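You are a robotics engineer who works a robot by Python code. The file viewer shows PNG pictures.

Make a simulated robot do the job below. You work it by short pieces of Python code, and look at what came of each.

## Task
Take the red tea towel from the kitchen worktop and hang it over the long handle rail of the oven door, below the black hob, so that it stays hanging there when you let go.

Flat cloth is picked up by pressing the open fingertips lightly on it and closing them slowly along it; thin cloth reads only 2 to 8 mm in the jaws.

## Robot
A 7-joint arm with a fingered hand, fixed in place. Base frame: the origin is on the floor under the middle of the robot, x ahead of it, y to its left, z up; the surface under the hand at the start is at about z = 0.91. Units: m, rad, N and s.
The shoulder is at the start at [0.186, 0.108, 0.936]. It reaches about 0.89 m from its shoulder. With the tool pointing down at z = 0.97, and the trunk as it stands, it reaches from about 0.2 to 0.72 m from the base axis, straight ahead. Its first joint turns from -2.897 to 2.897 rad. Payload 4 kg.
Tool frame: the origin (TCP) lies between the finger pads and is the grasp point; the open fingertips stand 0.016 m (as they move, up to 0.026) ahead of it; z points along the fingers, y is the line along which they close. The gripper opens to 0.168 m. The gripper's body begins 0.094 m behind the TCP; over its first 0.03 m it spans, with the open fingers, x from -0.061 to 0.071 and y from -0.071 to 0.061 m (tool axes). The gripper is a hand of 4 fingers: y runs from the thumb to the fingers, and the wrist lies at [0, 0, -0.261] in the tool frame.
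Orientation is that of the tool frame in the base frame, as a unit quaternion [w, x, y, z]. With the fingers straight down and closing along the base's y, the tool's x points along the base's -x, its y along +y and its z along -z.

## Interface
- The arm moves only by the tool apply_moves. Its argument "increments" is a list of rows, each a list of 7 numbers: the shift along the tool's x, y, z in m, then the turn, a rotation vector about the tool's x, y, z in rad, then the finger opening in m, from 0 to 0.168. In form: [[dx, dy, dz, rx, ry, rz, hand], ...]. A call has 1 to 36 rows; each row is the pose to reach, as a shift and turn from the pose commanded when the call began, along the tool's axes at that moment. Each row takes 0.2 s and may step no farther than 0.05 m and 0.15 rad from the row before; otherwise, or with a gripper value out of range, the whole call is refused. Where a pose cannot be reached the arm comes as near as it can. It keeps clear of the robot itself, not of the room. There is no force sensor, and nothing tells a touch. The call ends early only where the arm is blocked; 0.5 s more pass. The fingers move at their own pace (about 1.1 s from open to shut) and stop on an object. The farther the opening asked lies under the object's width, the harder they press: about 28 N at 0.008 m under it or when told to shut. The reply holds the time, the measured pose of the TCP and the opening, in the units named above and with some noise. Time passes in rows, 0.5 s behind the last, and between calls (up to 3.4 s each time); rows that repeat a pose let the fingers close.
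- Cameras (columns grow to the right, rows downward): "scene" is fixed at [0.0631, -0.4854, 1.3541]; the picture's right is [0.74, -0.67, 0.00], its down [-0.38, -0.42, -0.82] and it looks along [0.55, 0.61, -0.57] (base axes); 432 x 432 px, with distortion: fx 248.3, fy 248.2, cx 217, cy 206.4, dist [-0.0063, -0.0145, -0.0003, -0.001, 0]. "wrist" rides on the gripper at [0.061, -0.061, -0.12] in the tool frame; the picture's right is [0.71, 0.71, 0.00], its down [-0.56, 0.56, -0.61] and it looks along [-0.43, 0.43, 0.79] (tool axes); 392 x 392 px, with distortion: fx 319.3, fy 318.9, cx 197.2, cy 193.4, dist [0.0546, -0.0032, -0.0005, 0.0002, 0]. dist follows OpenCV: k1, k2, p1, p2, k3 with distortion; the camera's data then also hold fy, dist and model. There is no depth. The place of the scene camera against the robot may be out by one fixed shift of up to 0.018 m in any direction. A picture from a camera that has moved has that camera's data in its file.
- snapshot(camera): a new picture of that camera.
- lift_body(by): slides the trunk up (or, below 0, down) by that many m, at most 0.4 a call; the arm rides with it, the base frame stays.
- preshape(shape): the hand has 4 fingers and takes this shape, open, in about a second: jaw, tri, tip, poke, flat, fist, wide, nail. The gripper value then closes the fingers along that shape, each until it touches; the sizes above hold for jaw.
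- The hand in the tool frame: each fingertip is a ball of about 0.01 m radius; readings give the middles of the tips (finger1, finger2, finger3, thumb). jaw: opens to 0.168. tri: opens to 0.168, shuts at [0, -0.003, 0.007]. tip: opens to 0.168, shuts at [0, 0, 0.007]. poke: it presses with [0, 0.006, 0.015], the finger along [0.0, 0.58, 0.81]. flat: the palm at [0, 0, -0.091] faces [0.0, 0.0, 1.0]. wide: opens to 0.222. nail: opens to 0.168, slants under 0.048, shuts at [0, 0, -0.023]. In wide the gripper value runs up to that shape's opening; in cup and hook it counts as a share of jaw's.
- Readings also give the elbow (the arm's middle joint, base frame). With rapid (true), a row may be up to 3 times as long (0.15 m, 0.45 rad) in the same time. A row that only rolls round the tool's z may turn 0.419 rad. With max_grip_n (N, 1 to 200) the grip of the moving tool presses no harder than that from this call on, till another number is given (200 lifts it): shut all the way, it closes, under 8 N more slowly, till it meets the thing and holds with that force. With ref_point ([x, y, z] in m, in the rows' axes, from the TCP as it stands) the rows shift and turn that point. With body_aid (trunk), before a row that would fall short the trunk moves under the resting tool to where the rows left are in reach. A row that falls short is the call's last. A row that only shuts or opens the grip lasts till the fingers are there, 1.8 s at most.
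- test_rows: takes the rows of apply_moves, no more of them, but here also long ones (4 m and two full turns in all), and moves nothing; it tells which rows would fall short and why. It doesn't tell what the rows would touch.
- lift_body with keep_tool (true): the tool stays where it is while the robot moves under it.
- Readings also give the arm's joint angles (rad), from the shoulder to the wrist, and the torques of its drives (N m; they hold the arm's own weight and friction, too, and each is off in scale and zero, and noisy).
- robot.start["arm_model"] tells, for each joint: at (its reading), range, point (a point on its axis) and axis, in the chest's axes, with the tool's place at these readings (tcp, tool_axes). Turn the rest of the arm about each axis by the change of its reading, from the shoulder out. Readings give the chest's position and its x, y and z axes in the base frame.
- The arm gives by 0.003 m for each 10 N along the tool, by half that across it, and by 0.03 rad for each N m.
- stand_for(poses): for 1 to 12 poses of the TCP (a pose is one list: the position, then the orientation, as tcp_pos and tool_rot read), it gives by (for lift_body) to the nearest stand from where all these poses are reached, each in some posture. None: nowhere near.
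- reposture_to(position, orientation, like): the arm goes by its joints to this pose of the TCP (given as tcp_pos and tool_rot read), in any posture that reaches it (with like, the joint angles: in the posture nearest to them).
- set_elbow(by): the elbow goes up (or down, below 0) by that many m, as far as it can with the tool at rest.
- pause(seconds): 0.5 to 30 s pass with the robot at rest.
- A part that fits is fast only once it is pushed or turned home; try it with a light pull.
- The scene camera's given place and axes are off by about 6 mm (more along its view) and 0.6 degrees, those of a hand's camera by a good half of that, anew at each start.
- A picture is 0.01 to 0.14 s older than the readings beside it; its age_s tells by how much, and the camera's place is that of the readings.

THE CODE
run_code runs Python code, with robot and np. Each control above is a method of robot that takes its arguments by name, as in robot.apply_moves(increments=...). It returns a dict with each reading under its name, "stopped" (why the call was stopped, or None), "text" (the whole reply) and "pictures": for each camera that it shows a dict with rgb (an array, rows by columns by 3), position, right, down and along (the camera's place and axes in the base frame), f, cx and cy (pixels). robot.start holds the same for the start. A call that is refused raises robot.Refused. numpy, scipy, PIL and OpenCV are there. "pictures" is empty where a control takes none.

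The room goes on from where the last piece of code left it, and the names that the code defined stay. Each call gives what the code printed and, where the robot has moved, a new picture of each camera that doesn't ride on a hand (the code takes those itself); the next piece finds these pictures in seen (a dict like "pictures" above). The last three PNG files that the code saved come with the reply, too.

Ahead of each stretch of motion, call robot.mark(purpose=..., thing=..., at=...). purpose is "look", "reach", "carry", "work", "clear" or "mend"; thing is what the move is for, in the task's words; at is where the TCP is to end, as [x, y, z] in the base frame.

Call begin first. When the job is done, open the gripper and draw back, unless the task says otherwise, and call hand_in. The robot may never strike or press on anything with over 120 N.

Request:
begin()

```text
The code runs in /workdir/runs/start0.
time: 0.0
tcp_pos: [0.3922, 0.3122, 1.1209]
tool_rot: [0.0, 0.0, 1.0, 0.0]
width: 0.168
shape: jaw
fingertips: [[0.0935, -0.0003, 0.0069], [-0.0001, 0.0932, 0.0069], [-0.0928, -0.0003, 0.0067], [0.0002, -0.093, 0.0075]]
joint angles: [-0.71, -0.068, -0.061, 1.398, 0.0, 1.805, -0.792]
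joint torques: [-0.01, -0.01, -7.32, -5.93, 0.03, 0.05, 0.02]
elbow: [0.2027, 0.1221, 1.2774]
trunk travel left (down, up): [-0.5, 0.09]
chest position: [0.0001, 0.0002, 1.0171]
chest axes: [[1.0, 0.0, 0.0], [0.0, 1.0, -0.0002], [0.0, 0.0002, 1.0]]
at 0 s; pictures: scene
```

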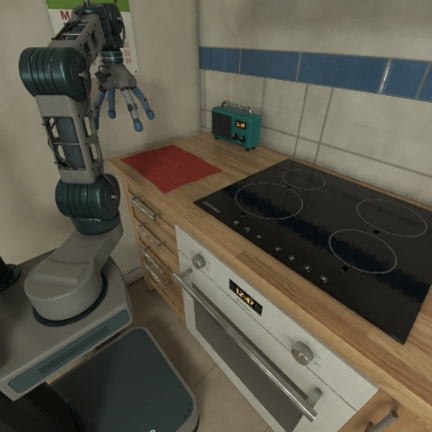

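```python
from PIL import Image
import cv2
print(robot.start.keys())
print(robot.start['arm_model'])
p=robot.start['pictures']
for k,v in p.items():
    print(k,{a:b for a,b in v.items() if a!='rgb'})
sc=robot.snapshot(camera='scene')['pictures']['scene']
wr=robot.snapshot(camera='wrist')['pictures']['wrist']
print({a:b for a,b in wr.items() if a!='rgb'})
Image.fromarray(sc['rgb']).resize((1296,1296),Image.LANCZOS).save('s.png')
Image.fromarray(wr['rgb']).resize((1176,1176),Image.LANCZOS).save('w.png')
```

```text
dict_keys(['stopped', 'text', 'time', 'tcp_pos', 'tool_rot', 'width', 'shape', 'fingertips', 'joint angles', 'joint torques', 'elbow', 'trunk travel left (down, up)', 'chest position', 'chest axes', 'pictures', 'arm_model'])
{'at': [-0.71087, -0.06824, -0.06126, 1.39818, 0.0, 1.80467, -0.79186], 'range': [[-2.86234, 2.86234], [-2.35619, 2.35619], [-1.46608, 2.05949], [0.03491, 2.56563], [-1.46608, 1.46608], [-2.00713, 2.00713], [-3.00197, 3.00197]], 'point': [[0.06, -0.0001, -0.1597], [0.1858, 0.1082, -0.0797], [0.1858, 0.1081, 0.0001], [0.1999, 0.122, 0.2641], [0.3404, 0.2608, 0.3481], [0.3922, 0.3119, 0.3655], [0.3922, 0.3119, 0.2955]], 'axis': [[0.0, 0.0002, -1.0], [0.0, 0.0002, -1.0], [-0.7027, 0.7115, 0.0001], [-0.7027, 0.7115, 0.0001], [0.1649, 0.163, -0.9727], [-0.7026, 0.7116, 0.0001], [0.0, 0.0001, -1.0]], 'slides': [False, False, False, False, False, False, False], 'tcp': [0.3922, 0.312, 0.1047], 'tool_axes': [[-1.0, -0.0001, 0.0], [-0.0001, 1.0, 0.0001], [0.0, 0.0001, -1.0]]}
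scene {'position': array([ 0.0631, -0.4854,  1.3541]), 'right': array([ 0.7445, -0.6676,  0.    ]), 'down': array([-0.381 , -0.4249, -0.8212]), 'along': array([ 0.5482,  0.6114, -0.5707]), 'f': 248.3, 'cx': 217.0, 'cy': 206.4, 'fy': 248.2, 'dist': array([-0.0063, -0.0145, -0.0003, -0.001 ,  0.    ]), 'model': 'radial', 'age_s': 0.078}
wrist {'position': array([0.3318, 0.2501, 1.2413]), 'right': array([-7.070e-01,  7.073e-01, -7.000e-04]), 'down': array([0.5576, 0.5579, 0.6146]), 'along': array([ 0.4351,  0.4341, -0.7888]), 'f': 319.3, 'cx': 197.2, 'cy': 193.4, 'fy': 318.9, 'dist': array([ 0.0546, -0.0032, -0.0005,  0.0002,  0.    ]), 'model': 'radial', 'age_s': 0.097}
{'position': array([0.3318, 0.2501, 1.2413]), 'right': array([-7.070e-01,  7.073e-01, -7.000e-04]), 'down': array([0.5576, 0.5579, 0.6146]), 'along': array([ 0.4351,  0.4341, -0.7888]), 'f': 319.3, 'cx': 197.2, 'cy': 193.4, 'fy': 318.9, 'dist': array([ 0.0546, -0.0032, -0.0005,  0.0002,  0.    ]), 'model': 'radial', 'age_s': 0.097}
at 0 s; pictures: s.png, w.png
```

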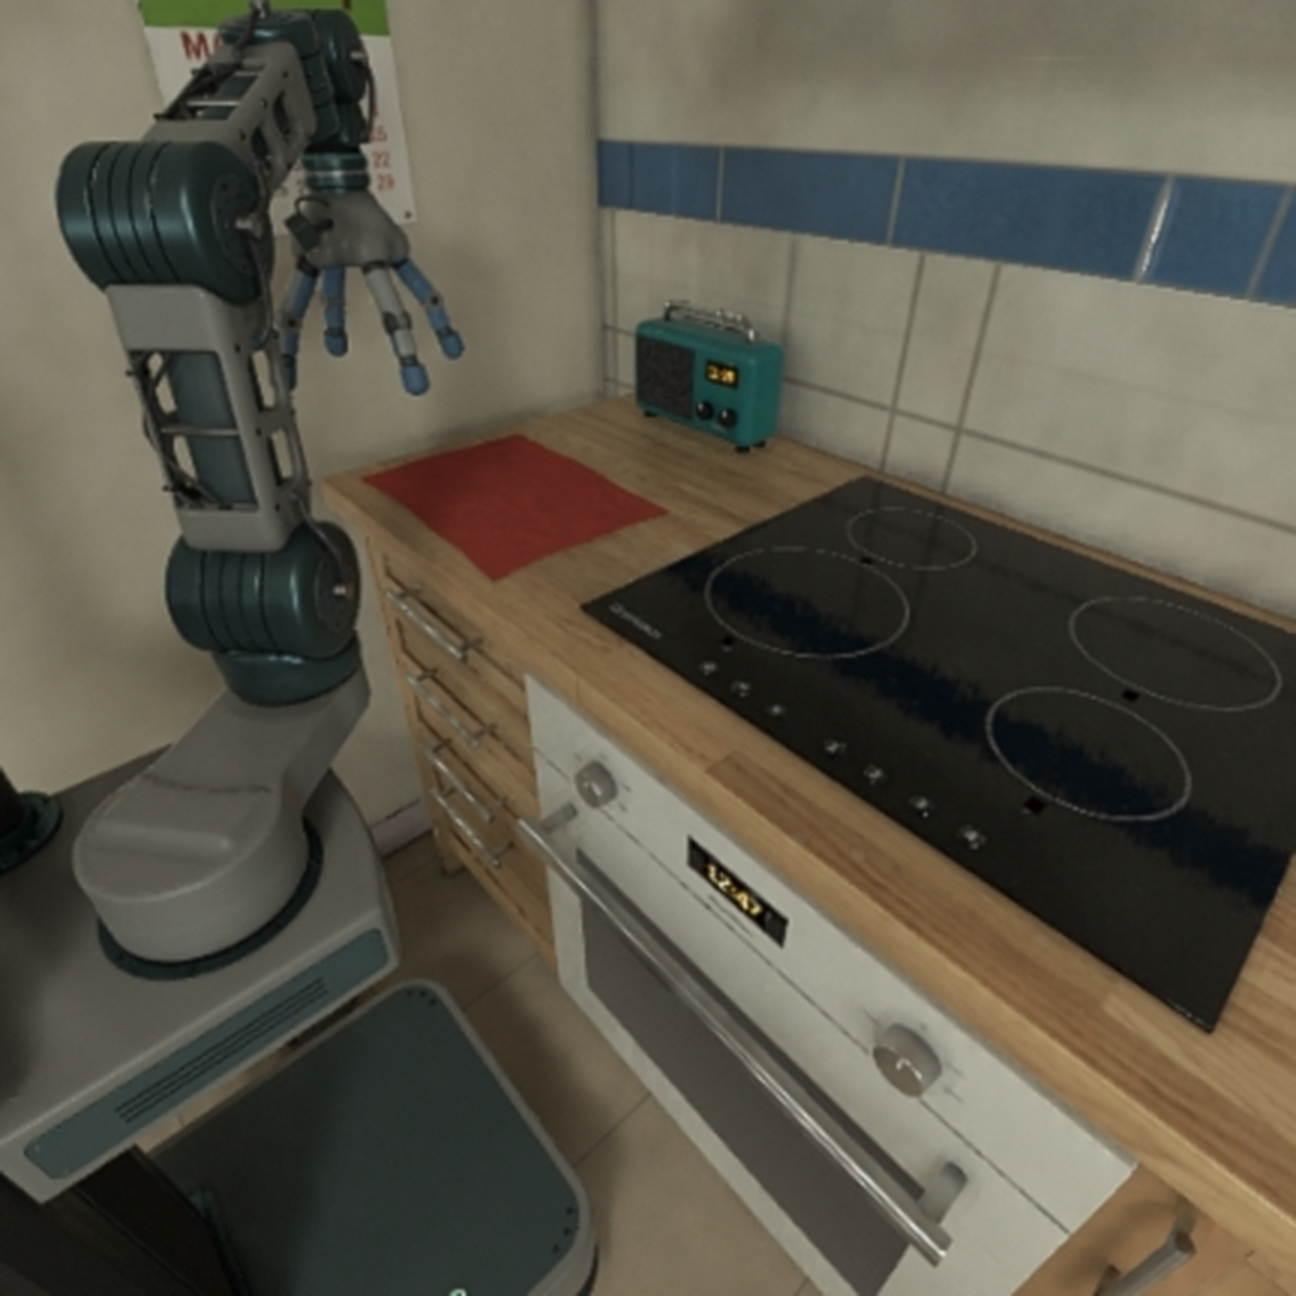

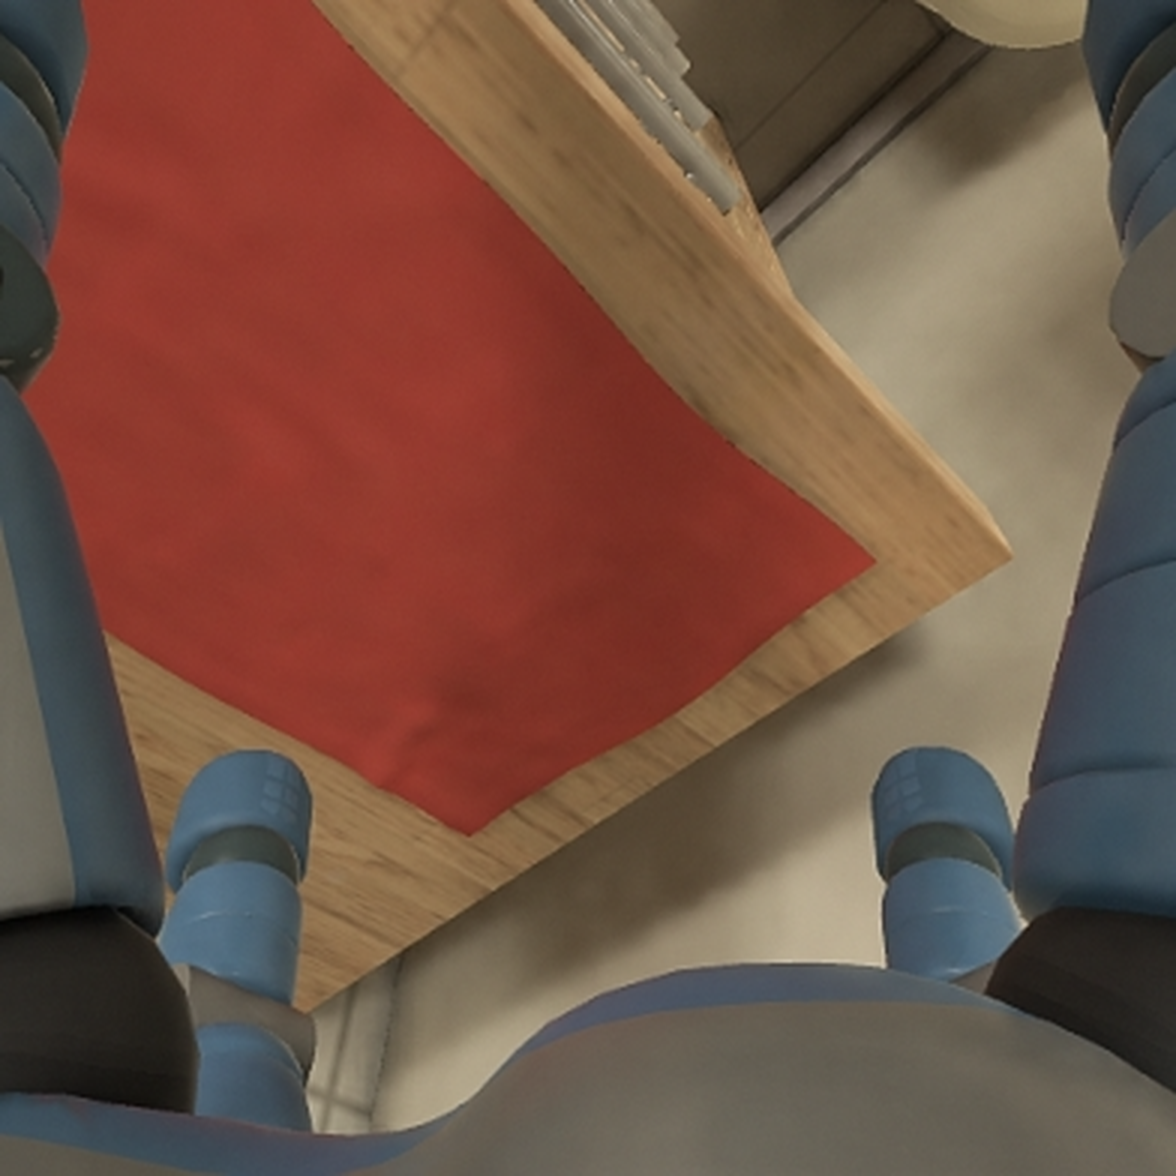

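```python
def ray(cam,u,v):
    K=np.array([[cam['f'],0,cam['cx']],[0,cam['fy'],cam['cy']],[0,0,1]])
    n=cv2.undistortPoints(np.array([[[u,v]]],float),K,np.array(cam['dist']))[0,0]
    d=n[0]*cam['right']+n[1]*cam['down']+cam['along']
    return np.array(cam['position']),d/np.linalg.norm(d)
def onp(cam,u,v,val,ax=2):
    o,d=ray(cam,u,v); return o+d*(val-o[ax])/d[ax]
def proj(cam,P):
    P=np.atleast_2d(P)-cam['position']
    c=np.stack([P@cam['right'],P@cam['down'],P@cam['along']],1)
    K=np.array([[cam['f'],0,cam['cx']],[0,cam['fy'],cam['cy']],[0,0,1]])
    return cv2.projectPoints(c,np.zeros(3),np.zeros(3),K,np.array(cam['dist']))[0][:,0]
def tri(rs):
    A=np.zeros((3,3));b=np.zeros(3)
    for o,d in rs:
        M=np.eye(3)-np.outer(d,d);A+=M;b+=M@o
    x=np.linalg.solve(A,b)
    return x,[np.linalg.norm(np.cross(x-o,d)) for o,d in rs]
def s3(u,v): return ((u+.5)/3-.5,(v+.5)/3-.5)
np.set_printoptions(precision=4,suppress=True)
print('corner near-left',tri([ray(sc,*s3(362,479)),ray(wr,*s3(877,561))]))
print('corner far-left',tri([ray(sc,*s3(520,435)),ray(wr,*s3(471,836))]))
print('top corner',tri([ray(sc,*s3(323,481)),ray(wr,*s3(1013,556))]))
for z in (0.90,0.91):
    print(z)
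    for n,(u,v) in dict(nl=(362,479),fl=(520,435),fr=(669,512),nr=(495,580),edge0=(323,481),hob1=(582,606),hob2=(1211,1032),hob3=(868,477)).items():
        print(n,onp(sc,*s3(u,v),z))
    for n,(u,v) in dict(nl=(877,561),fl=(471,836),edge0=(1013,556),e1=(530,0)).items():
        print('w',n,onp(wr,*s3(u,v),z))
def crop(cam,box,s,name):
    im=Image.fromarray(cam['rgb']).crop(box); im.resize((im.width*s,im.height*s),Image.BICUBIC).save(name)
# average several snapshots to reduce grain
acc=[robot.snapshot(camera='scene')['pictures']['scene']['rgb'].astype(float) for i in range(6)]
scm=dict(sc); scm['rgb']=np.mean(acc,0).round().astype(np.uint8)
crop(scm,(155,205,275,325),10,'a.png'); crop(scm,(270,312,390,432),10,'b.png')
```

```text
corner near-left (array([0.412 , 0.5029, 0.9226]), [np.float64(0.005414607797609247), np.float64(0.0054146077976092374)])
corner far-left (array([0.6677, 0.4984, 0.9245]), [np.float64(0.0031940446905677797), np.float64(0.0031940446905677215)])
top corner (array([0.3728, 0.547 , 0.9156]), [np.float64(0.005504643860328892), np.float64(0.005504643860329)])
0.9
nl [0.4249 0.5566 0.9   ]
fl [0.6965 0.5498 0.9   ]
fr [0.6874 0.1765 0.9   ]
nr [0.4184 0.1832 0.9   ]
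edge0 [0.3793 0.5882 0.9   ]
hob1 [0.4603 0.0727 0.9   ]
hob2 [ 0.4599 -0.5468  0.9   ]
hob3 [0.9853 0.0641 0.9   ]
w nl [0.4231 0.5188 0.9   ]
w fl [0.6985 0.5188 0.9   ]
w edge0 [0.3799 0.5582 0.9   ]
w e1 [0.3757 0.2668 0.9   ]
0.91
nl [0.4169 0.5336 0.91  ]
fl [0.6825 0.527  0.91  ]
fr [0.6737 0.1619 0.91  ]
nr [0.4106 0.1684 0.91  ]
edge0 [0.3724 0.5645 0.91  ]
hob1 [0.4516 0.0605 0.91  ]
hob2 [ 0.4512 -0.5455  0.91  ]
hob3 [0.965 0.052 0.91 ]
w nl [0.4204 0.5109 0.91  ]
w fl [0.6878 0.511  0.91  ]
w edge0 [0.3785 0.5492 0.91  ]
w e1 [0.3744 0.2663 0.91  ]
at 0 s; pictures: a.png, b.png
```

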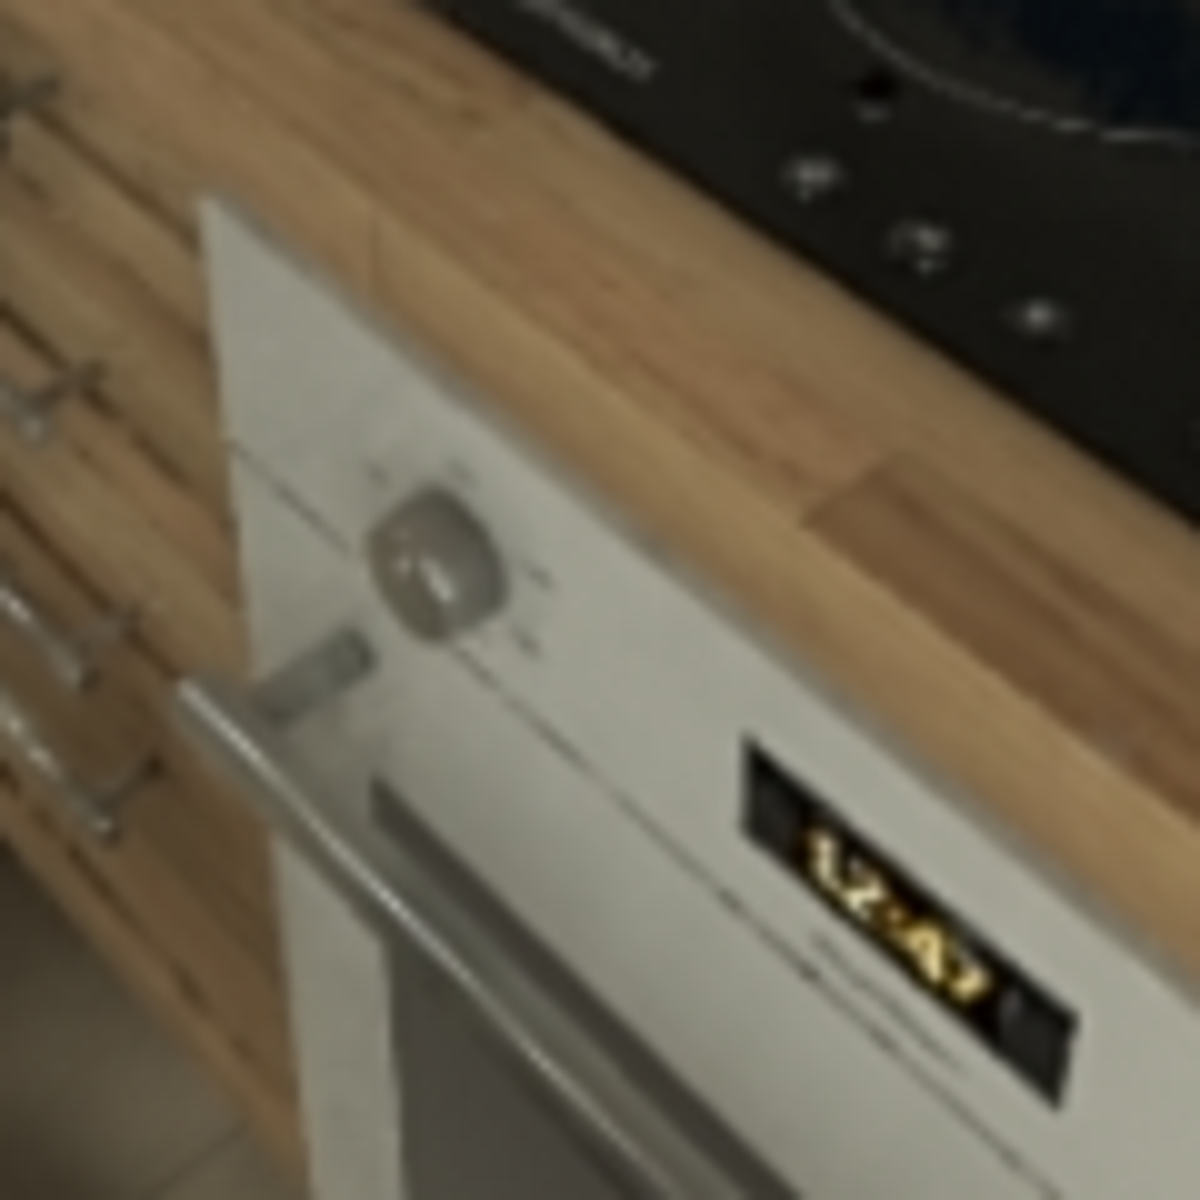

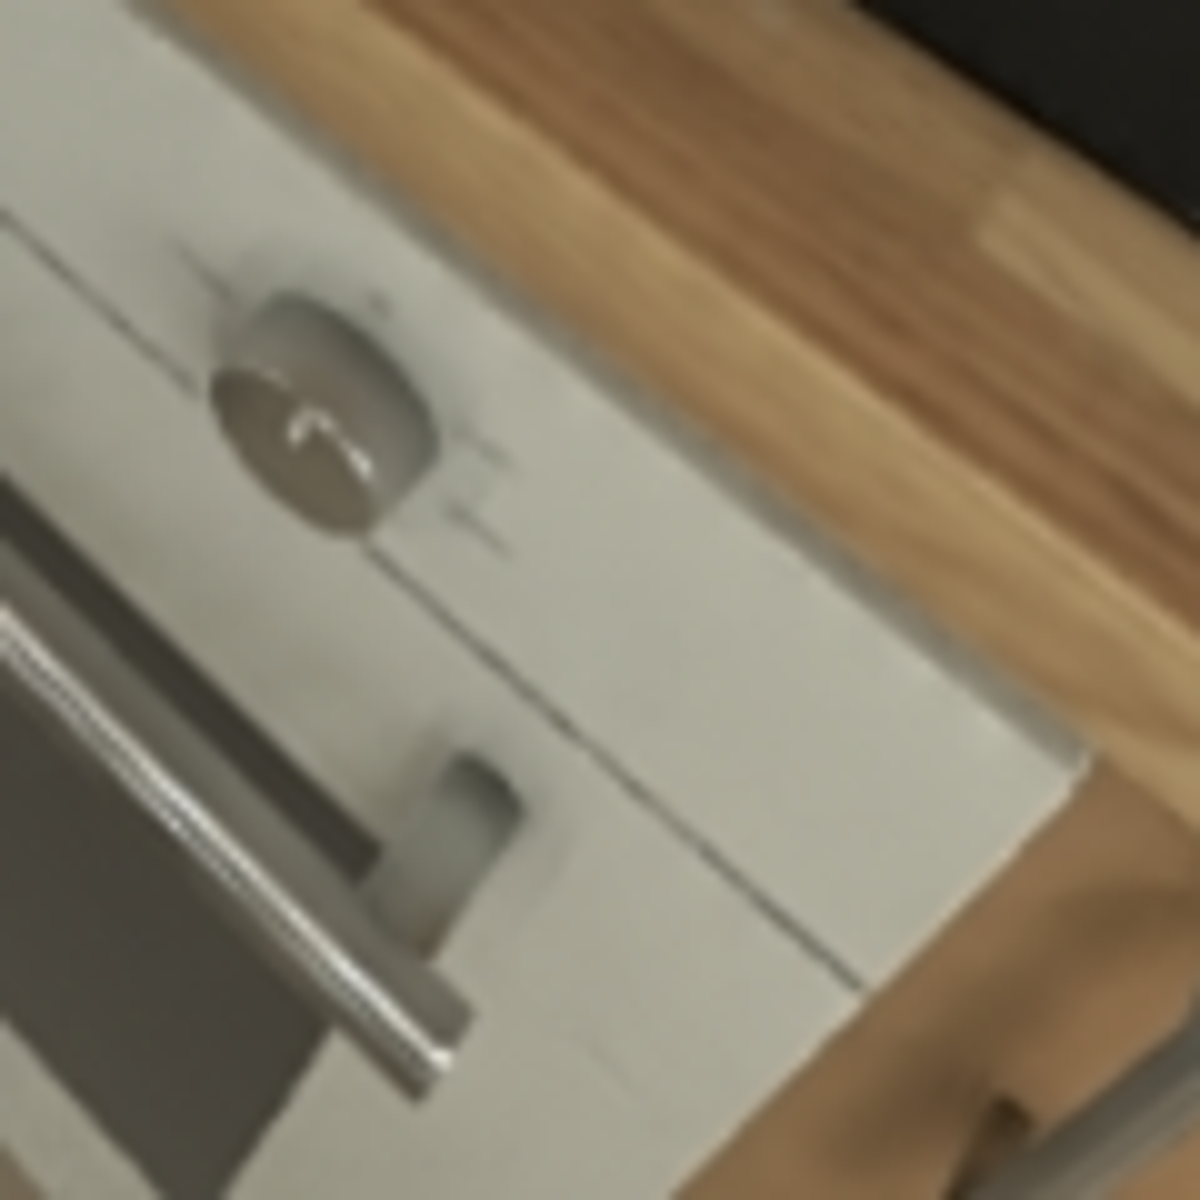

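```python
from scipy.spatial.transform import Rotation as Rot
def q2R(q): return Rot.from_quat([q[1],q[2],q[3],q[0]]).as_matrix()
def R2q(R):
    q=Rot.from_matrix(R).as_quat(); return [q[3],q[0],q[1],q[2]]
st=robot.start
R0=q2R(st['tool_rot']); tips=np.array(st['tcp_pos'])+np.array(st['fingertips'])@R0.T
pp=proj(sc,tips); print(tips,pp)
from PIL import ImageDraw
def cropm(cam,box,s,name,pts=[],r=3):
    im=Image.fromarray(cam['rgb']).crop(box); im=im.resize((im.width*s,im.height*s),Image.BICUBIC)
    d=ImageDraw.Draw(im)
    for u,v in pts:
        x=(u+.5-box[0])*s;y=(v+.5-box[1])*s; d.ellipse([x-r,y-r,x+r,y+r],outline=(255,255,0))
    im.save(name)
cropm(scm,(85,75,175,145),12,'a.png',pp)
def A(u,v): return (155+u/10-.5,205+v/10-.5)
def B(u,v): return (270+u/10-.5,312+v/10-.5)
print('edge',onp(sc,*A(378,205),0.91),onp(sc,*A(805,520),0.91),onp(sc,*B(1200,680),0.91),onp(sc,*B(340,0),0.91))
for X in (0.37,0.38,0.39,0.40):
    print(X)
    for n,p in dict(tl=A(203,200),tr=B(1088,770),gapl=A(228,440),gapr=B(865,992),postl=A(360,645),postr=B(490,785),kl=A(455,550),kr=B(360,365)).items():
        print(' ',n,onp(sc,*p,X,0))
```

```text
[[0.2987 0.3119 1.114 ]
 [0.3923 0.4054 1.114 ]
 [0.485  0.3119 1.1142]
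 [0.392  0.2192 1.1134]] [[ 99.6201 130.3591]
 [116.4426 118.2455]
 [153.7059 118.7252]
 [142.2012 131.1635]]
edge [ 0.3761 -0.0317  0.91  ] [ 0.3798 -0.1977  0.91  ] [ 0.3725 -0.5497  0.91  ] [ 0.3753 -0.3903  0.91  ]
0.37
  tl [0.37   0.0552 0.8628]
  tr [ 0.37   -0.5471  0.8731]
  gapl [0.37   0.0585 0.7563]
  gapr [ 0.37   -0.5467  0.7617]
  postl [ 0.37   -0.0115  0.7133]
  postr [ 0.37   -0.4771  0.7168]
  kl [ 0.37   -0.0674  0.803 ]
  kr [ 0.37  -0.42   0.818]
0.38
  tl [0.38   0.0728 0.8468]
  tr [ 0.38   -0.5491  0.8574]
  gapl [0.38   0.0762 0.7369]
  gapr [ 0.38   -0.5487  0.7424]
  postl [0.38   0.004  0.6925]
  postr [ 0.38   -0.4769  0.696 ]
  kl [ 0.38   -0.0538  0.7851]
  kr [ 0.38   -0.4178  0.8005]
0.39
  tl [0.39   0.0904 0.8308]
  tr [ 0.39   -0.5511  0.8418]
  gapl [0.39   0.0939 0.7174]
  gapr [ 0.39   -0.5507  0.7231]
  postl [0.39   0.0194 0.6716]
  postr [ 0.39   -0.4766  0.6752]
  kl [ 0.39   -0.0402  0.7671]
  kr [ 0.39   -0.4157  0.783 ]
0.4
  tl [0.4    0.108  0.8148]
  tr [ 0.4    -0.5531  0.8261]
  gapl [0.4    0.1116 0.6979]
  gapr [ 0.4    -0.5527  0.7038]
  postl [0.4    0.0349 0.6507]
  postr [ 0.4    -0.4763  0.6545]
  kl [ 0.4    -0.0266  0.7491]
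  kr [ 0.4    -0.4136  0.7656]
at 0 s; pictures: a.png
```

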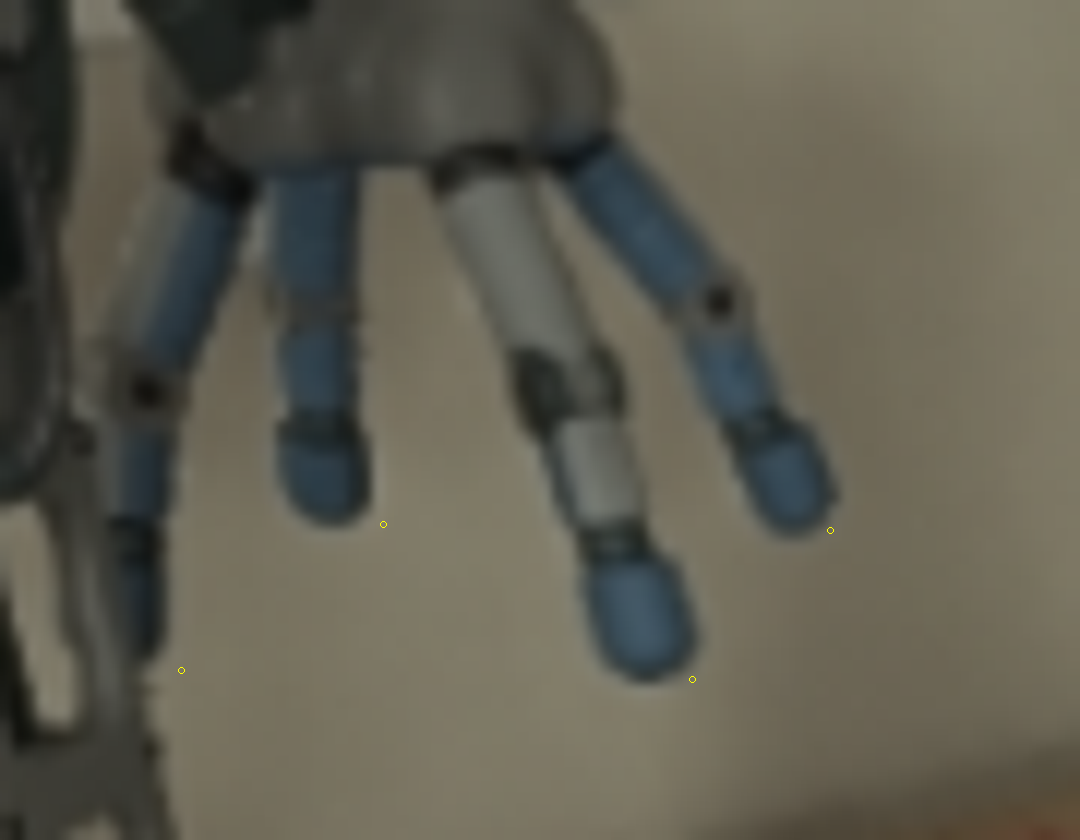

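```python
from scipy.optimize import least_squares
def adj(cam,p):
    c=dict(cam); Rr=Rot.from_rotvec(p[3:6]).as_matrix()
    c['position']=cam['position']+p[:3]
    for k in('right','down','along'): c[k]=Rr@cam[k]
    return c
def C(u,v): return (85+u/12-.5,75+v/12-.5)
tipobs={1:C(327,483),2:C(790,492),3:C(643,632)}
shared=[(s3(362,479),s3(877,561)),(s3(520,435),s3(471,836)),(s3(323,481),s3(1013,556))]
def res(x):
    cs=adj(sc,x[:6]); cw=adj(wr,x[6:12]); zt=x[12]; X=x[13]
    r=list(x[:3]/0.011)+list(x[3:6]/0.007)+list(x[6:9]/0.0025)+list(x[9:12]/0.004)+[(zt-0.91)/0.004]
    for i,o in tipobs.items(): r+=list((proj(cs,tips[i])[0]-o)/0.5)
    for i,(a,b) in enumerate(shared):
        P=onp(cw,*b,zt+(0.002 if i<2 else 0)); r+=list((proj(cs,P)[0]-a)/0.8)
    # level / plumb lines of the oven
    tl,tr,gl,gr,pl,pr=[onp(cs,*p,X,0) for p in (A(203,200),B(1088,770),A(228,440),B(865,992),A(360,645),B(490,785))]
    r+=[(tl[2]-tr[2])/0.004,(gl[2]-gr[2])/0.004,(pl[2]-pr[2])/0.005,(tl[1]-gl[1])/0.003,(tr[1]-gr[1])/0.002]
    r+=[(tr[1]-tl[1]+0.597)/0.006]
    h1=onp(cs,*s3(582,606),zt+.004);h2=onp(cs,*s3(1211,1032),zt+.004);h3=onp(cs,*s3(868,477),zt+.004)
    r+=[(h1[0]-h2[0])/0.003,(h1[1]-h3[1])/0.005,((h1[1]+h2[1])-(tl[1]+tr[1]))/0.008]
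    return np.array(r)
sol=least_squares(res,np.r_[np.zeros(12),0.91,0.38]); x=sol.x
print(x,'\n',sol.fun.round(1))
cs=adj(sc,x[:6]); cw=adj(wr,x[6:12]); zt=x[12]; X=x[13]; pS=x[:6].copy()
for n,(u,v) in dict(nl=(362,479),fl=(520,435),fr=(669,512),nr=(495,580),edge0=(323,481),hob1=(582,606),hob2=(1211,1032),hob3=(868,477)).items():
    print(n,onp(cs,*s3(u,v),zt))
print('edge',onp(cs,*A(378,205),zt),onp(cs,*A(805,520),zt),onp(cs,*B(1200,680),zt),onp(cs,*B(340,0),zt))
for n,p in dict(tl=A(203,200),tr=B(1088,770),gapl=A(228,440),gapr=B(865,992),postl=A(360,645),postr=B(490,785),kl=A(455,550),kr=B(360,365)).items():
    print(' ',n,onp(cs,*p,X,0))
zr=onp(cs,*B(485,795),X,0)[2]
print('rail',zr,onp(cs,*A(185,700),zr),onp(cs,*B(445,1058),zr),onp(cs,*B(0,600),zr), onp(cs,*B(418,1100),zr),onp(cs,*B(475,1015),zr))
for z in (0.74,0.77,0.8): print('platform',onp(cs,*s3(385,895),z),onp(cs,*s3(0,1150),z))
```

```text
[ 0.006   0.0002 -0.0163  0.0007 -0.0078 -0.0041  0.0007 -0.0012 -0.0016
 -0.0021  0.0002 -0.0007  0.9064  0.3784] 
 [ 0.5  0.  -1.5  0.1 -1.1 -0.6  0.3 -0.5 -0.6 -0.5  0.1 -0.2 -0.9  1.
  0.3 -0.4  0.  -0.1  0.5 -0.3 -0.1  0.4 -0.6 -0.8 -0.7 -1.5 -0.1  0.2
 -0.6 -0.3  0.2  1.   1.1 -0.3]
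nl [0.423  0.5114 0.9064]
fl [0.6859 0.5086 0.9064]
fr [0.6753 0.149  0.9064]
nr [0.4151 0.1534 0.9064]
edge0 [0.3792 0.5411 0.9064]
hob1 [0.455  0.0479 0.9064]
hob2 [ 0.4518 -0.5453  0.9064]
hob3 [0.9657 0.0424 0.9064]
edge [ 0.3803 -0.0426  0.9064] [ 0.3832 -0.205   0.9064] [ 0.3744 -0.549   0.9064] [ 0.3779 -0.3933  0.9064]
  tl [0.3784 0.0482 0.855 ]
  tr [ 0.3784 -0.5476  0.8609]
  gapl [0.3784 0.0501 0.7513]
  gapr [ 0.3784 -0.547   0.7515]
  postl [ 0.3784 -0.0189  0.709 ]
  postr [ 0.3784 -0.4779  0.7082]
  kl [ 0.3784 -0.0729  0.7957]
  kr [ 0.3784 -0.4211  0.8077]
rail 0.7030437884104346 [0.3254 0.0047 0.703 ] [ 0.3299 -0.4974  0.703 ] [ 0.3311 -0.3813  0.703 ] [ 0.3197 -0.4974  0.703 ] [ 0.341  -0.4977  0.703 ]
platform [ 0.1716 -0.01    0.74  ] [-0.1304 -0.0263  0.74  ]
platform [ 0.1665 -0.0339  0.77  ] [-0.1204 -0.0493  0.77  ]
platform [ 0.1613 -0.0577  0.8   ] [-0.1104 -0.0724  0.8   ]
at 0 s; pictures: none, as the robot has not moved
```

```python
from scipy.spatial.transform import Slerp
Rd=np.diag([-1.,1,-1])
def ori(yaw=0,tilt=(0,0,0)):
    return Rot.from_rotvec(np.radians(tilt)).as_matrix()@Rot.from_euler('z',yaw,degrees=True).as_matrix()@Rd
cmd={'p':np.array(st['tcp_pos']),'R':Rd.copy(),'w':0.168}
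def rows_of(poses):
    return [list(map(float,np.r_[cmd['R'].T@(np.array(p)-cmd['p']),Rot.from_matrix(cmd['R'].T@R).as_rotvec(),w])) for p,R,w in poses]
def test(poses):
    r=robot.test_rows(increments=rows_of(poses)); print(r['text']); return r
plan=[((0.545,0.205,0.95),ori(0),0.07),((0.545,0.205,0.92),ori(0),0.07),((0.545,0.22,1.05),ori(0),0.0),((0.48,0.2,1.17),ori(-20),0.0),
((0.36,0.05,1.18),ori(-55),0),((0.35,-0.245,1.12),ori(-90),0),((0.38,-0.245,1.03),ori(-90),0),((0.35,-0.245,0.92),ori(-90),0),((0.29,-0.245,0.80),ori(-90),0),((0.26,-0.245,0.72),ori(-90),0),((0.25,-0.245,0.67),ori(-90),0)]
test(plan)
print(robot.stand_for(poses=[list(p)+R2q(R) for p,R,w in plan])['text'])
for z in (1.2,1.25,1.3):
    print(z,robot.stand_for(poses=[[0.5,0.25,z]+R2q(ori(0))])['text'])
acc=np.mean([robot.snapshot(camera='scene')['pictures']['scene']['rgb'].astype(float) for i in range(4)],0)
pl=[(0.545,0.205,0.908),(0.545,0.16,0.908),(0.545,0.25,0.908)]
cropm(scm,(110,130,240,210),9,'a.png',proj(cs,np.array(pl)))
```

```text
would fall short: row 5 (row 5: joint 6 at its end (1 is at the shoulder); short by 0.057 m and 0.192 rad; another posture of the arm reaches the last pose; with body_aid the robot looks for a place from which the rows are in reach)
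fingertips at the last pose, as now bent (base frame): [[0.25, -0.152, 0.663], [0.343, -0.245, 0.663], [0.25, -0.338, 0.663], [0.157, -0.245, 0.663]]
by: None
1.2 by: None
1.25 by: None
1.3 by: None
at 0 s; pictures: scene, a.png
```

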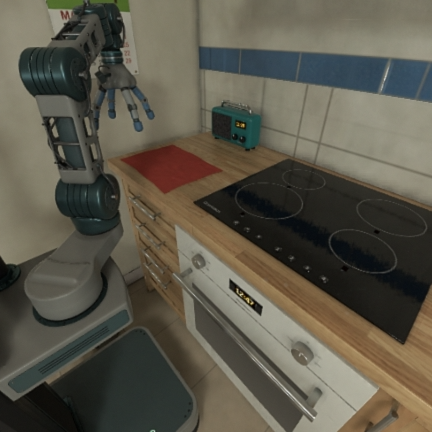

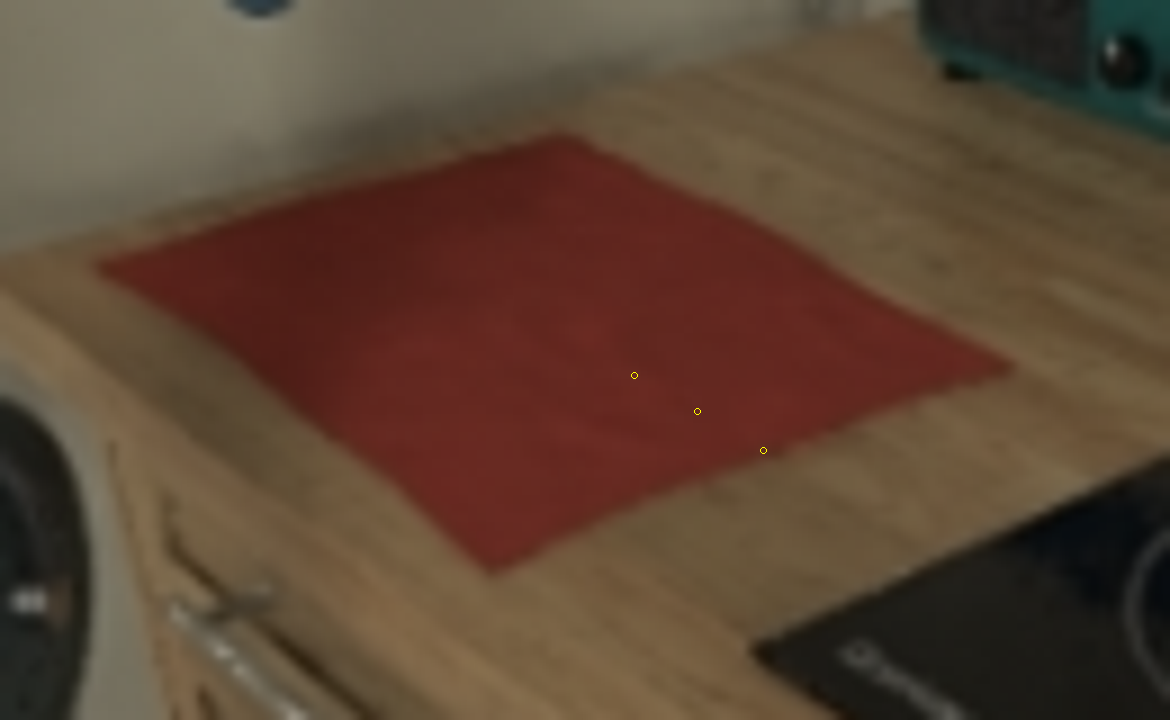

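```python
for name,mid in {
 'A':[((0.53,0.2,1.13),ori(-10),0.0),((0.42,0.10,1.13),ori(-35),0),((0.35,-0.05,1.12),ori(-60),0)],
 'B':[((0.53,0.2,1.17),ori(-10,(0,-12,0)),0.0),((0.42,0.10,1.18),ori(-35,(0,-20,0)),0),((0.35,-0.05,1.16),ori(-60,(0,-20,0)),0)],
 'C':[((0.53,0.2,1.2),ori(-10,(0,-20,0)),0.0),((0.44,0.10,1.22),ori(-35,(0,-30,0)),0),((0.36,-0.05,1.18),ori(-60,(0,-25,0)),0)],
 }.items():
    print(name); test(plan[:3]+mid+plan[5:])
for p,R,w in plan:
    print(p,robot.stand_for(poses=[list(p)+R2q(R)])['text'])
```

```text
A
every row is in reach
fingertips at the last pose, as now bent (base frame): [[0.25, -0.152, 0.663], [0.343, -0.245, 0.663], [0.25, -0.338, 0.663], [0.157, -0.245, 0.663]]
B
every row is in reach
fingertips at the last pose, as now bent (base frame): [[0.25, -0.152, 0.663], [0.343, -0.245, 0.663], [0.25, -0.338, 0.663], [0.157, -0.245, 0.663]]
C
every row is in reach
fingertips at the last pose, as now bent (base frame): [[0.25, -0.152, 0.663], [0.343, -0.245, 0.663], [0.25, -0.338, 0.663], [0.157, -0.245, 0.663]]
(0.545, 0.205, 0.95) by: 0.0
(0.545, 0.205, 0.92) by: 0.0
(0.545, 0.22, 1.05) by: 0.0
(0.48, 0.2, 1.17) by: 0.0
(0.36, 0.05, 1.18) by: None
(0.35, -0.245, 1.12) by: 0.0
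(0.38, -0.245, 1.03) by: 0.0
(0.35, -0.245, 0.92) by: 0.0
(0.29, -0.245, 0.8) by: 0.0
(0.26, -0.245, 0.72) by: 0.0
(0.25, -0.245, 0.67) by: 0.0
at 0 s; pictures: scene
```

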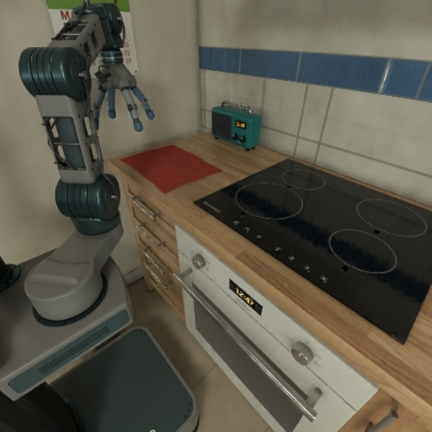

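```python
from scipy.interpolate import PchipInterpolator, CubicSpline
def path(way,n,ease=True):
    # smooth path from the commanded pose through way=[(p,R,w),...] in n rows
    P=np.array([cmd['p']]+[w[0] for w in way],float); Rs=[cmd['R']]+[w[1] for w in way]; W=np.array([cmd['w']]+[w[2] for w in way])
    rv=np.array([Rot.from_matrix(R@Rs[0].T).as_rotvec() for R in Rs])
    d=np.linalg.norm(np.diff(P,axis=0),axis=1)+0.1*np.linalg.norm(np.diff(rv,axis=0),axis=1)+1e-6
    s=np.r_[0,np.cumsum(d)]; s/=s[-1]
    t=np.arange(1,n+1)/n
    if ease:
        a=0.22; v=1/(1-a)
        t=np.where(t<a,v*t*t/(2*a),np.where(t>1-a,1-v*(1-t)**2/(2*a),v*(t-a/2)))
    f=PchipInterpolator(s,np.c_[P,rv,W])(np.clip(t,0,1))
    return [(r[:3],Rot.from_rotvec(r[3:6]).as_matrix()@Rs[0],float(np.clip(r[6],0,0.168))) for r in f]
def go(poses,**k):
    r=robot.apply_moves(increments=rows_of(poses),**k)
    cmd['p'],cmd['R'],cmd['w']=np.array(poses[-1][0],float),poses[-1][1],poses[-1][2]
    print(r['text']); print('cmd',cmd['p'],'err',np.array(r['tcp_pos'])-cmd['p'],'stopped',r['stopped'])
    return r
def snap(c,n=1):
    ps=[robot.snapshot(camera=c)['pictures'][c] for i in range(n)]
    p=dict(ps[-1]); p['rgb']=np.mean([q['rgb'].astype(float) for q in ps],0).round().astype(np.uint8); return p
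def show(cam,name,s=3,pts=[]):
    h,w=cam['rgb'].shape[:2]; cropm(cam,(0,0,w,h),s,name,pts)
robot.mark(purpose='reach',thing='red tea towel',at=[0.545,0.213,0.93])
print(robot.preshape(shape='tip')['text'])
r=go(path([((0.52,0.228,1.02),Rd,0.09),((0.545,0.213,0.955),Rd,0.07)],9))
w1=snap('wrist',2); show(w1,'w.png')
```

```text
time: 0.9
tcp_pos: [0.3922, 0.3122, 1.1209]
tool_rot: [0.0, 0.0, 1.0, 0.0]
width: 0.168
shape: tip
fingertips: [[0.1204, 0.0002, -0.0093], [-0.0001, 0.0932, 0.0069], [-0.1201, 0.0004, -0.0088], [0.0002, -0.093, 0.0075]]
joint angles: [-0.71, -0.068, -0.061, 1.398, 0.0, 1.805, -0.792]
joint torques: [0.06, -0.1, -7.58, -5.84, 0.04, 0.04, 0.04]
elbow: [0.2027, 0.1221, 1.2774]
trunk travel left (down, up): [-0.5, 0.09]
chest position: [0.0001, 0.0002, 1.0171]
chest axes: [[1.0, 0.0, 0.0], [0.0, 1.0, -0.0002], [0.0, 0.0002, 1.0]]
time: 3.2
tcp_pos: [0.5456, 0.2141, 0.9552]
tool_rot: [0.0, 0.0, 1.0, 0.0]
width: 0.0668
shape: tip
fingertips: [[0.1225, -0.0001, -0.0119], [0.0005, 0.0398, 0.0062], [-0.1225, -0.0002, -0.0123], [0.0006, -0.0411, 0.0068]]
joint angles: [-0.396, -0.026, 0.173, 1.703, -0.002, 1.265, -1.148]
joint torques: [-0.33, -0.26, -10.96, -6.01, 0.15, -0.04, 0.01]
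elbow: [0.2877, 0.0952, 1.2708]
joints allow a turn about the tool's z of: [4.363, -1.92]
trunk travel left (down, up): [-0.5, 0.09]
chest position: [0.0001, 0.0001, 1.0171]
chest axes: [[1.0, 0.0, 0.0], [0.0, 1.0, -0.0001], [0.0, 0.0001, 1.0]]
cmd [0.545 0.213 0.955] err [0.0006 0.0011 0.0002] stopped None
at 3 s; pictures: scene, w.png
```

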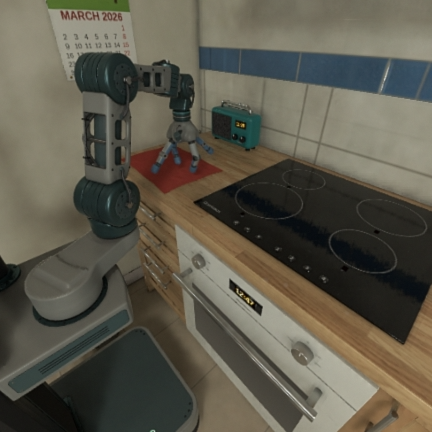

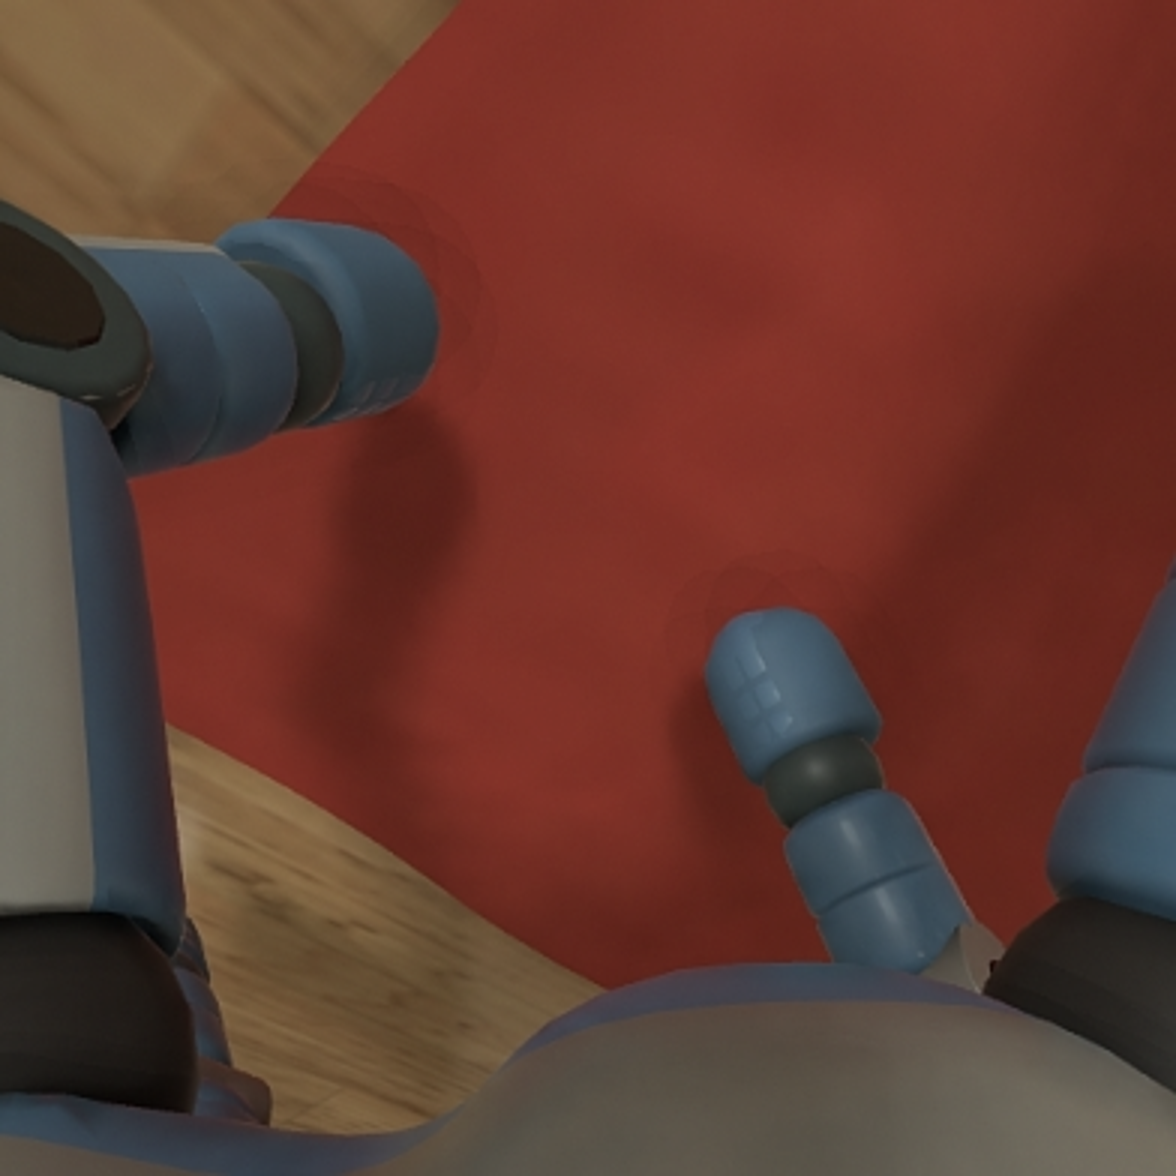

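```python
for z in (0.90,0.905,0.91,0.915):
    print(z)
    print(' w1 short',[onp(w1,*s3(*p),z)[:2] for p in [(463,0),(380,90),(272,215)]])
    print(' w1 long',[onp(w1,*s3(*p),z)[:2] for p in [(168,722),(385,848),(605,990)]])
    print(' w0 long',[onp(wr,*s3(*p),z)[:2] for p in [(105,632),(250,715),(380,785)]])
    print(' sc',[onp(cs,110+u/9-.5,130+v/9-.5,z)[:2] for u,v in [(760,456),(1018,367),(870,293),(740,212)]])
T=np.array(r['tcp_pos'])+np.array(r['fingertips'])@q2R(r['tool_rot']).T
print(proj(w1,T)*3+1)
s1=snap('scene',3)
cropm(s1,(110,100,240,210),9,'a.png',proj(cs,T))
```

```text
0.9
 w1 short [array([0.5136, 0.1534]), array([0.5327, 0.1519]), array([0.5622, 0.1505])]
 w1 long [array([0.6902, 0.2035]), array([0.6934, 0.2755]), array([0.7028, 0.377 ])]
 w0 long [array([0.7017, 0.2989]), array([0.7024, 0.3765]), array([0.6996, 0.4555])]
 sc [array([0.5496, 0.1692]), array([0.6845, 0.1589]), array([0.6858, 0.2614]), array([0.6995, 0.3792])]
0.905
 w1 short [array([0.5127, 0.1534]), array([0.5313, 0.1519]), array([0.56  , 0.1505])]
 w1 long [array([0.6843, 0.202 ]), array([0.6874, 0.272 ]), array([0.6965, 0.3705])]
 w0 long [array([0.6963, 0.2982]), array([0.6969, 0.3747]), array([0.6943, 0.4525])]
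 sc [array([0.5441, 0.1617]), array([0.6775, 0.1515]), array([0.6787, 0.2529]), array([0.6923, 0.3694])]
0.91
 w1 short [array([0.5119, 0.1534]), array([0.5299, 0.1519]), array([0.5577, 0.1506])]
 w1 long [array([0.6784, 0.2005]), array([0.6815, 0.2685]), array([0.6903, 0.3641])]
 w0 long [array([0.6909, 0.2975]), array([0.6915, 0.3728]), array([0.6889, 0.4495])]
 sc [array([0.5386, 0.1543]), array([0.6705, 0.1442]), array([0.6717, 0.2443]), array([0.6851, 0.3595])]
0.915
 w1 short [array([0.511 , 0.1533]), array([0.5286, 0.1519]), array([0.5555, 0.1506])]
 w1 long [array([0.6725, 0.1991]), array([0.6755, 0.265 ]), array([0.6841, 0.3577])]
 w0 long [array([0.6854, 0.2968]), array([0.6861, 0.371 ]), array([0.6835, 0.4465])]
 sc [array([0.5331, 0.1468]), array([0.6634, 0.1368]), array([0.6647, 0.2358]), array([0.6779, 0.3496])]
[[1640.4216 -213.6456]
 [ 754.5562  656.9363]
 [ 152.6165  943.4015]
 [ 390.6079  353.6938]]
at 3 s; pictures: a.png
```

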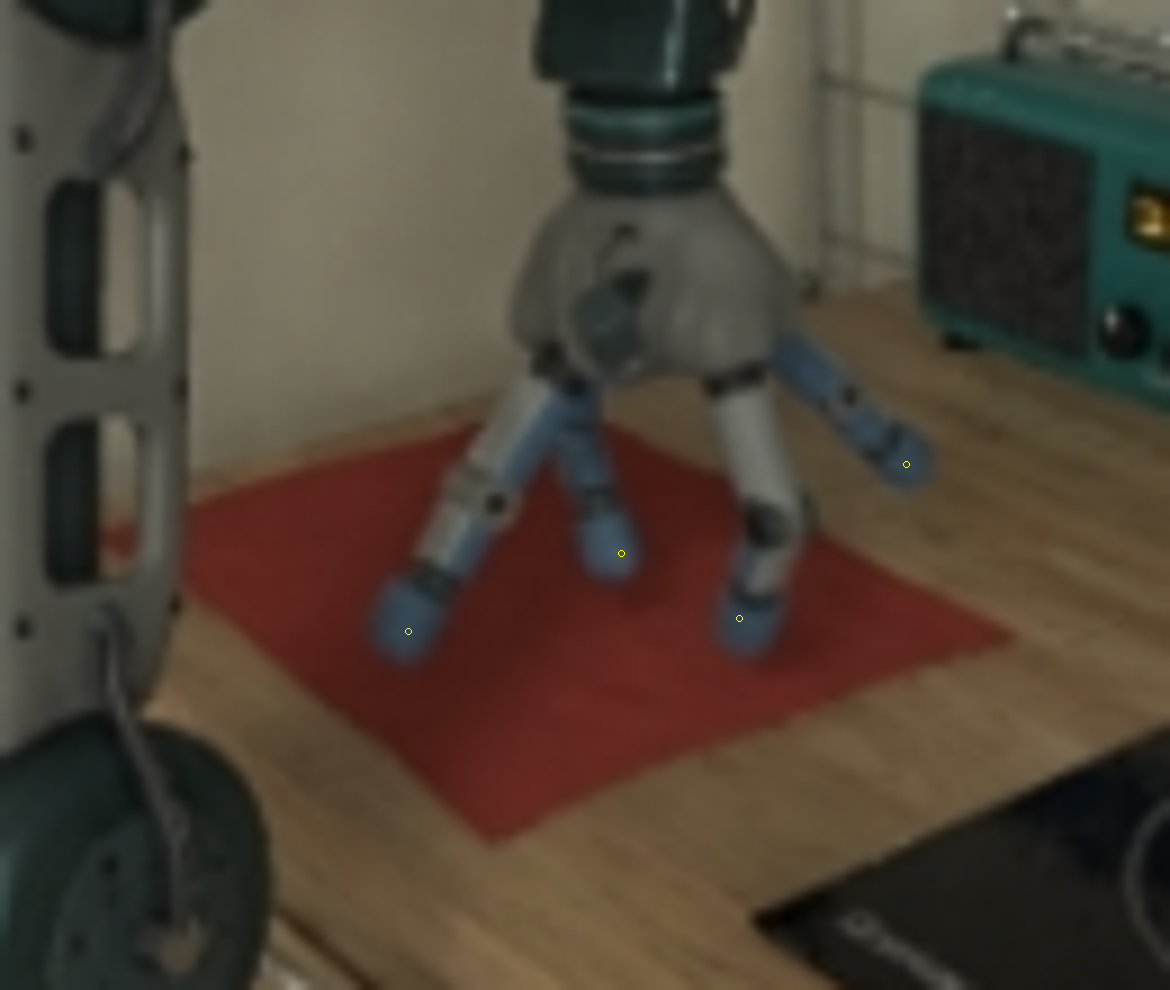

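```python
robot.mark(purpose='reach',thing='red tea towel',at=[0.547,0.207,0.9245])
r=go([((0.546,0.209,0.943),Rd,0.07),((0.547,0.207,0.933),Rd,0.07),((0.547,0.207,0.9275),Rd,0.07),((0.547,0.207,0.9245),Rd,0.07)])
w2=snap('wrist',2); show(w2,'w.png')
```

```text
time: 4.6
tcp_pos: [0.5477, 0.2069, 0.9267]
tool_rot: [0.002, 0.0, 1.0, 0.002]
width: 0.07
shape: tip
fingertips: [[0.1244, -0.0004, -0.0135], [-0.0003, 0.0444, 0.0071], [-0.1249, 0.0002, -0.013], [0.0004, -0.0436, 0.0073]]
joint angles: [-0.382, -0.028, 0.192, 1.778, -0.002, 1.168, -1.159]
joint torques: [0.17, 0.08, -7.62, -3.67, 0.24, -0.06, 0.0]
elbow: [0.2915, 0.0941, 1.2692]
joints allow a turn about the tool's z of: [4.363, -1.92]
trunk travel left (down, up): [-0.5, 0.09]
chest position: [0.0004, 0.0002, 1.0156]
chest axes: [[1.0, 0.0001, 0.0006], [-0.0001, 1.0, 0.0001], [-0.0006, -0.0001, 1.0]]
cmd [0.547  0.207  0.9245] err [ 0.0007 -0.0001  0.0022] stopped None
at 5 s; pictures: scene, w.png
```

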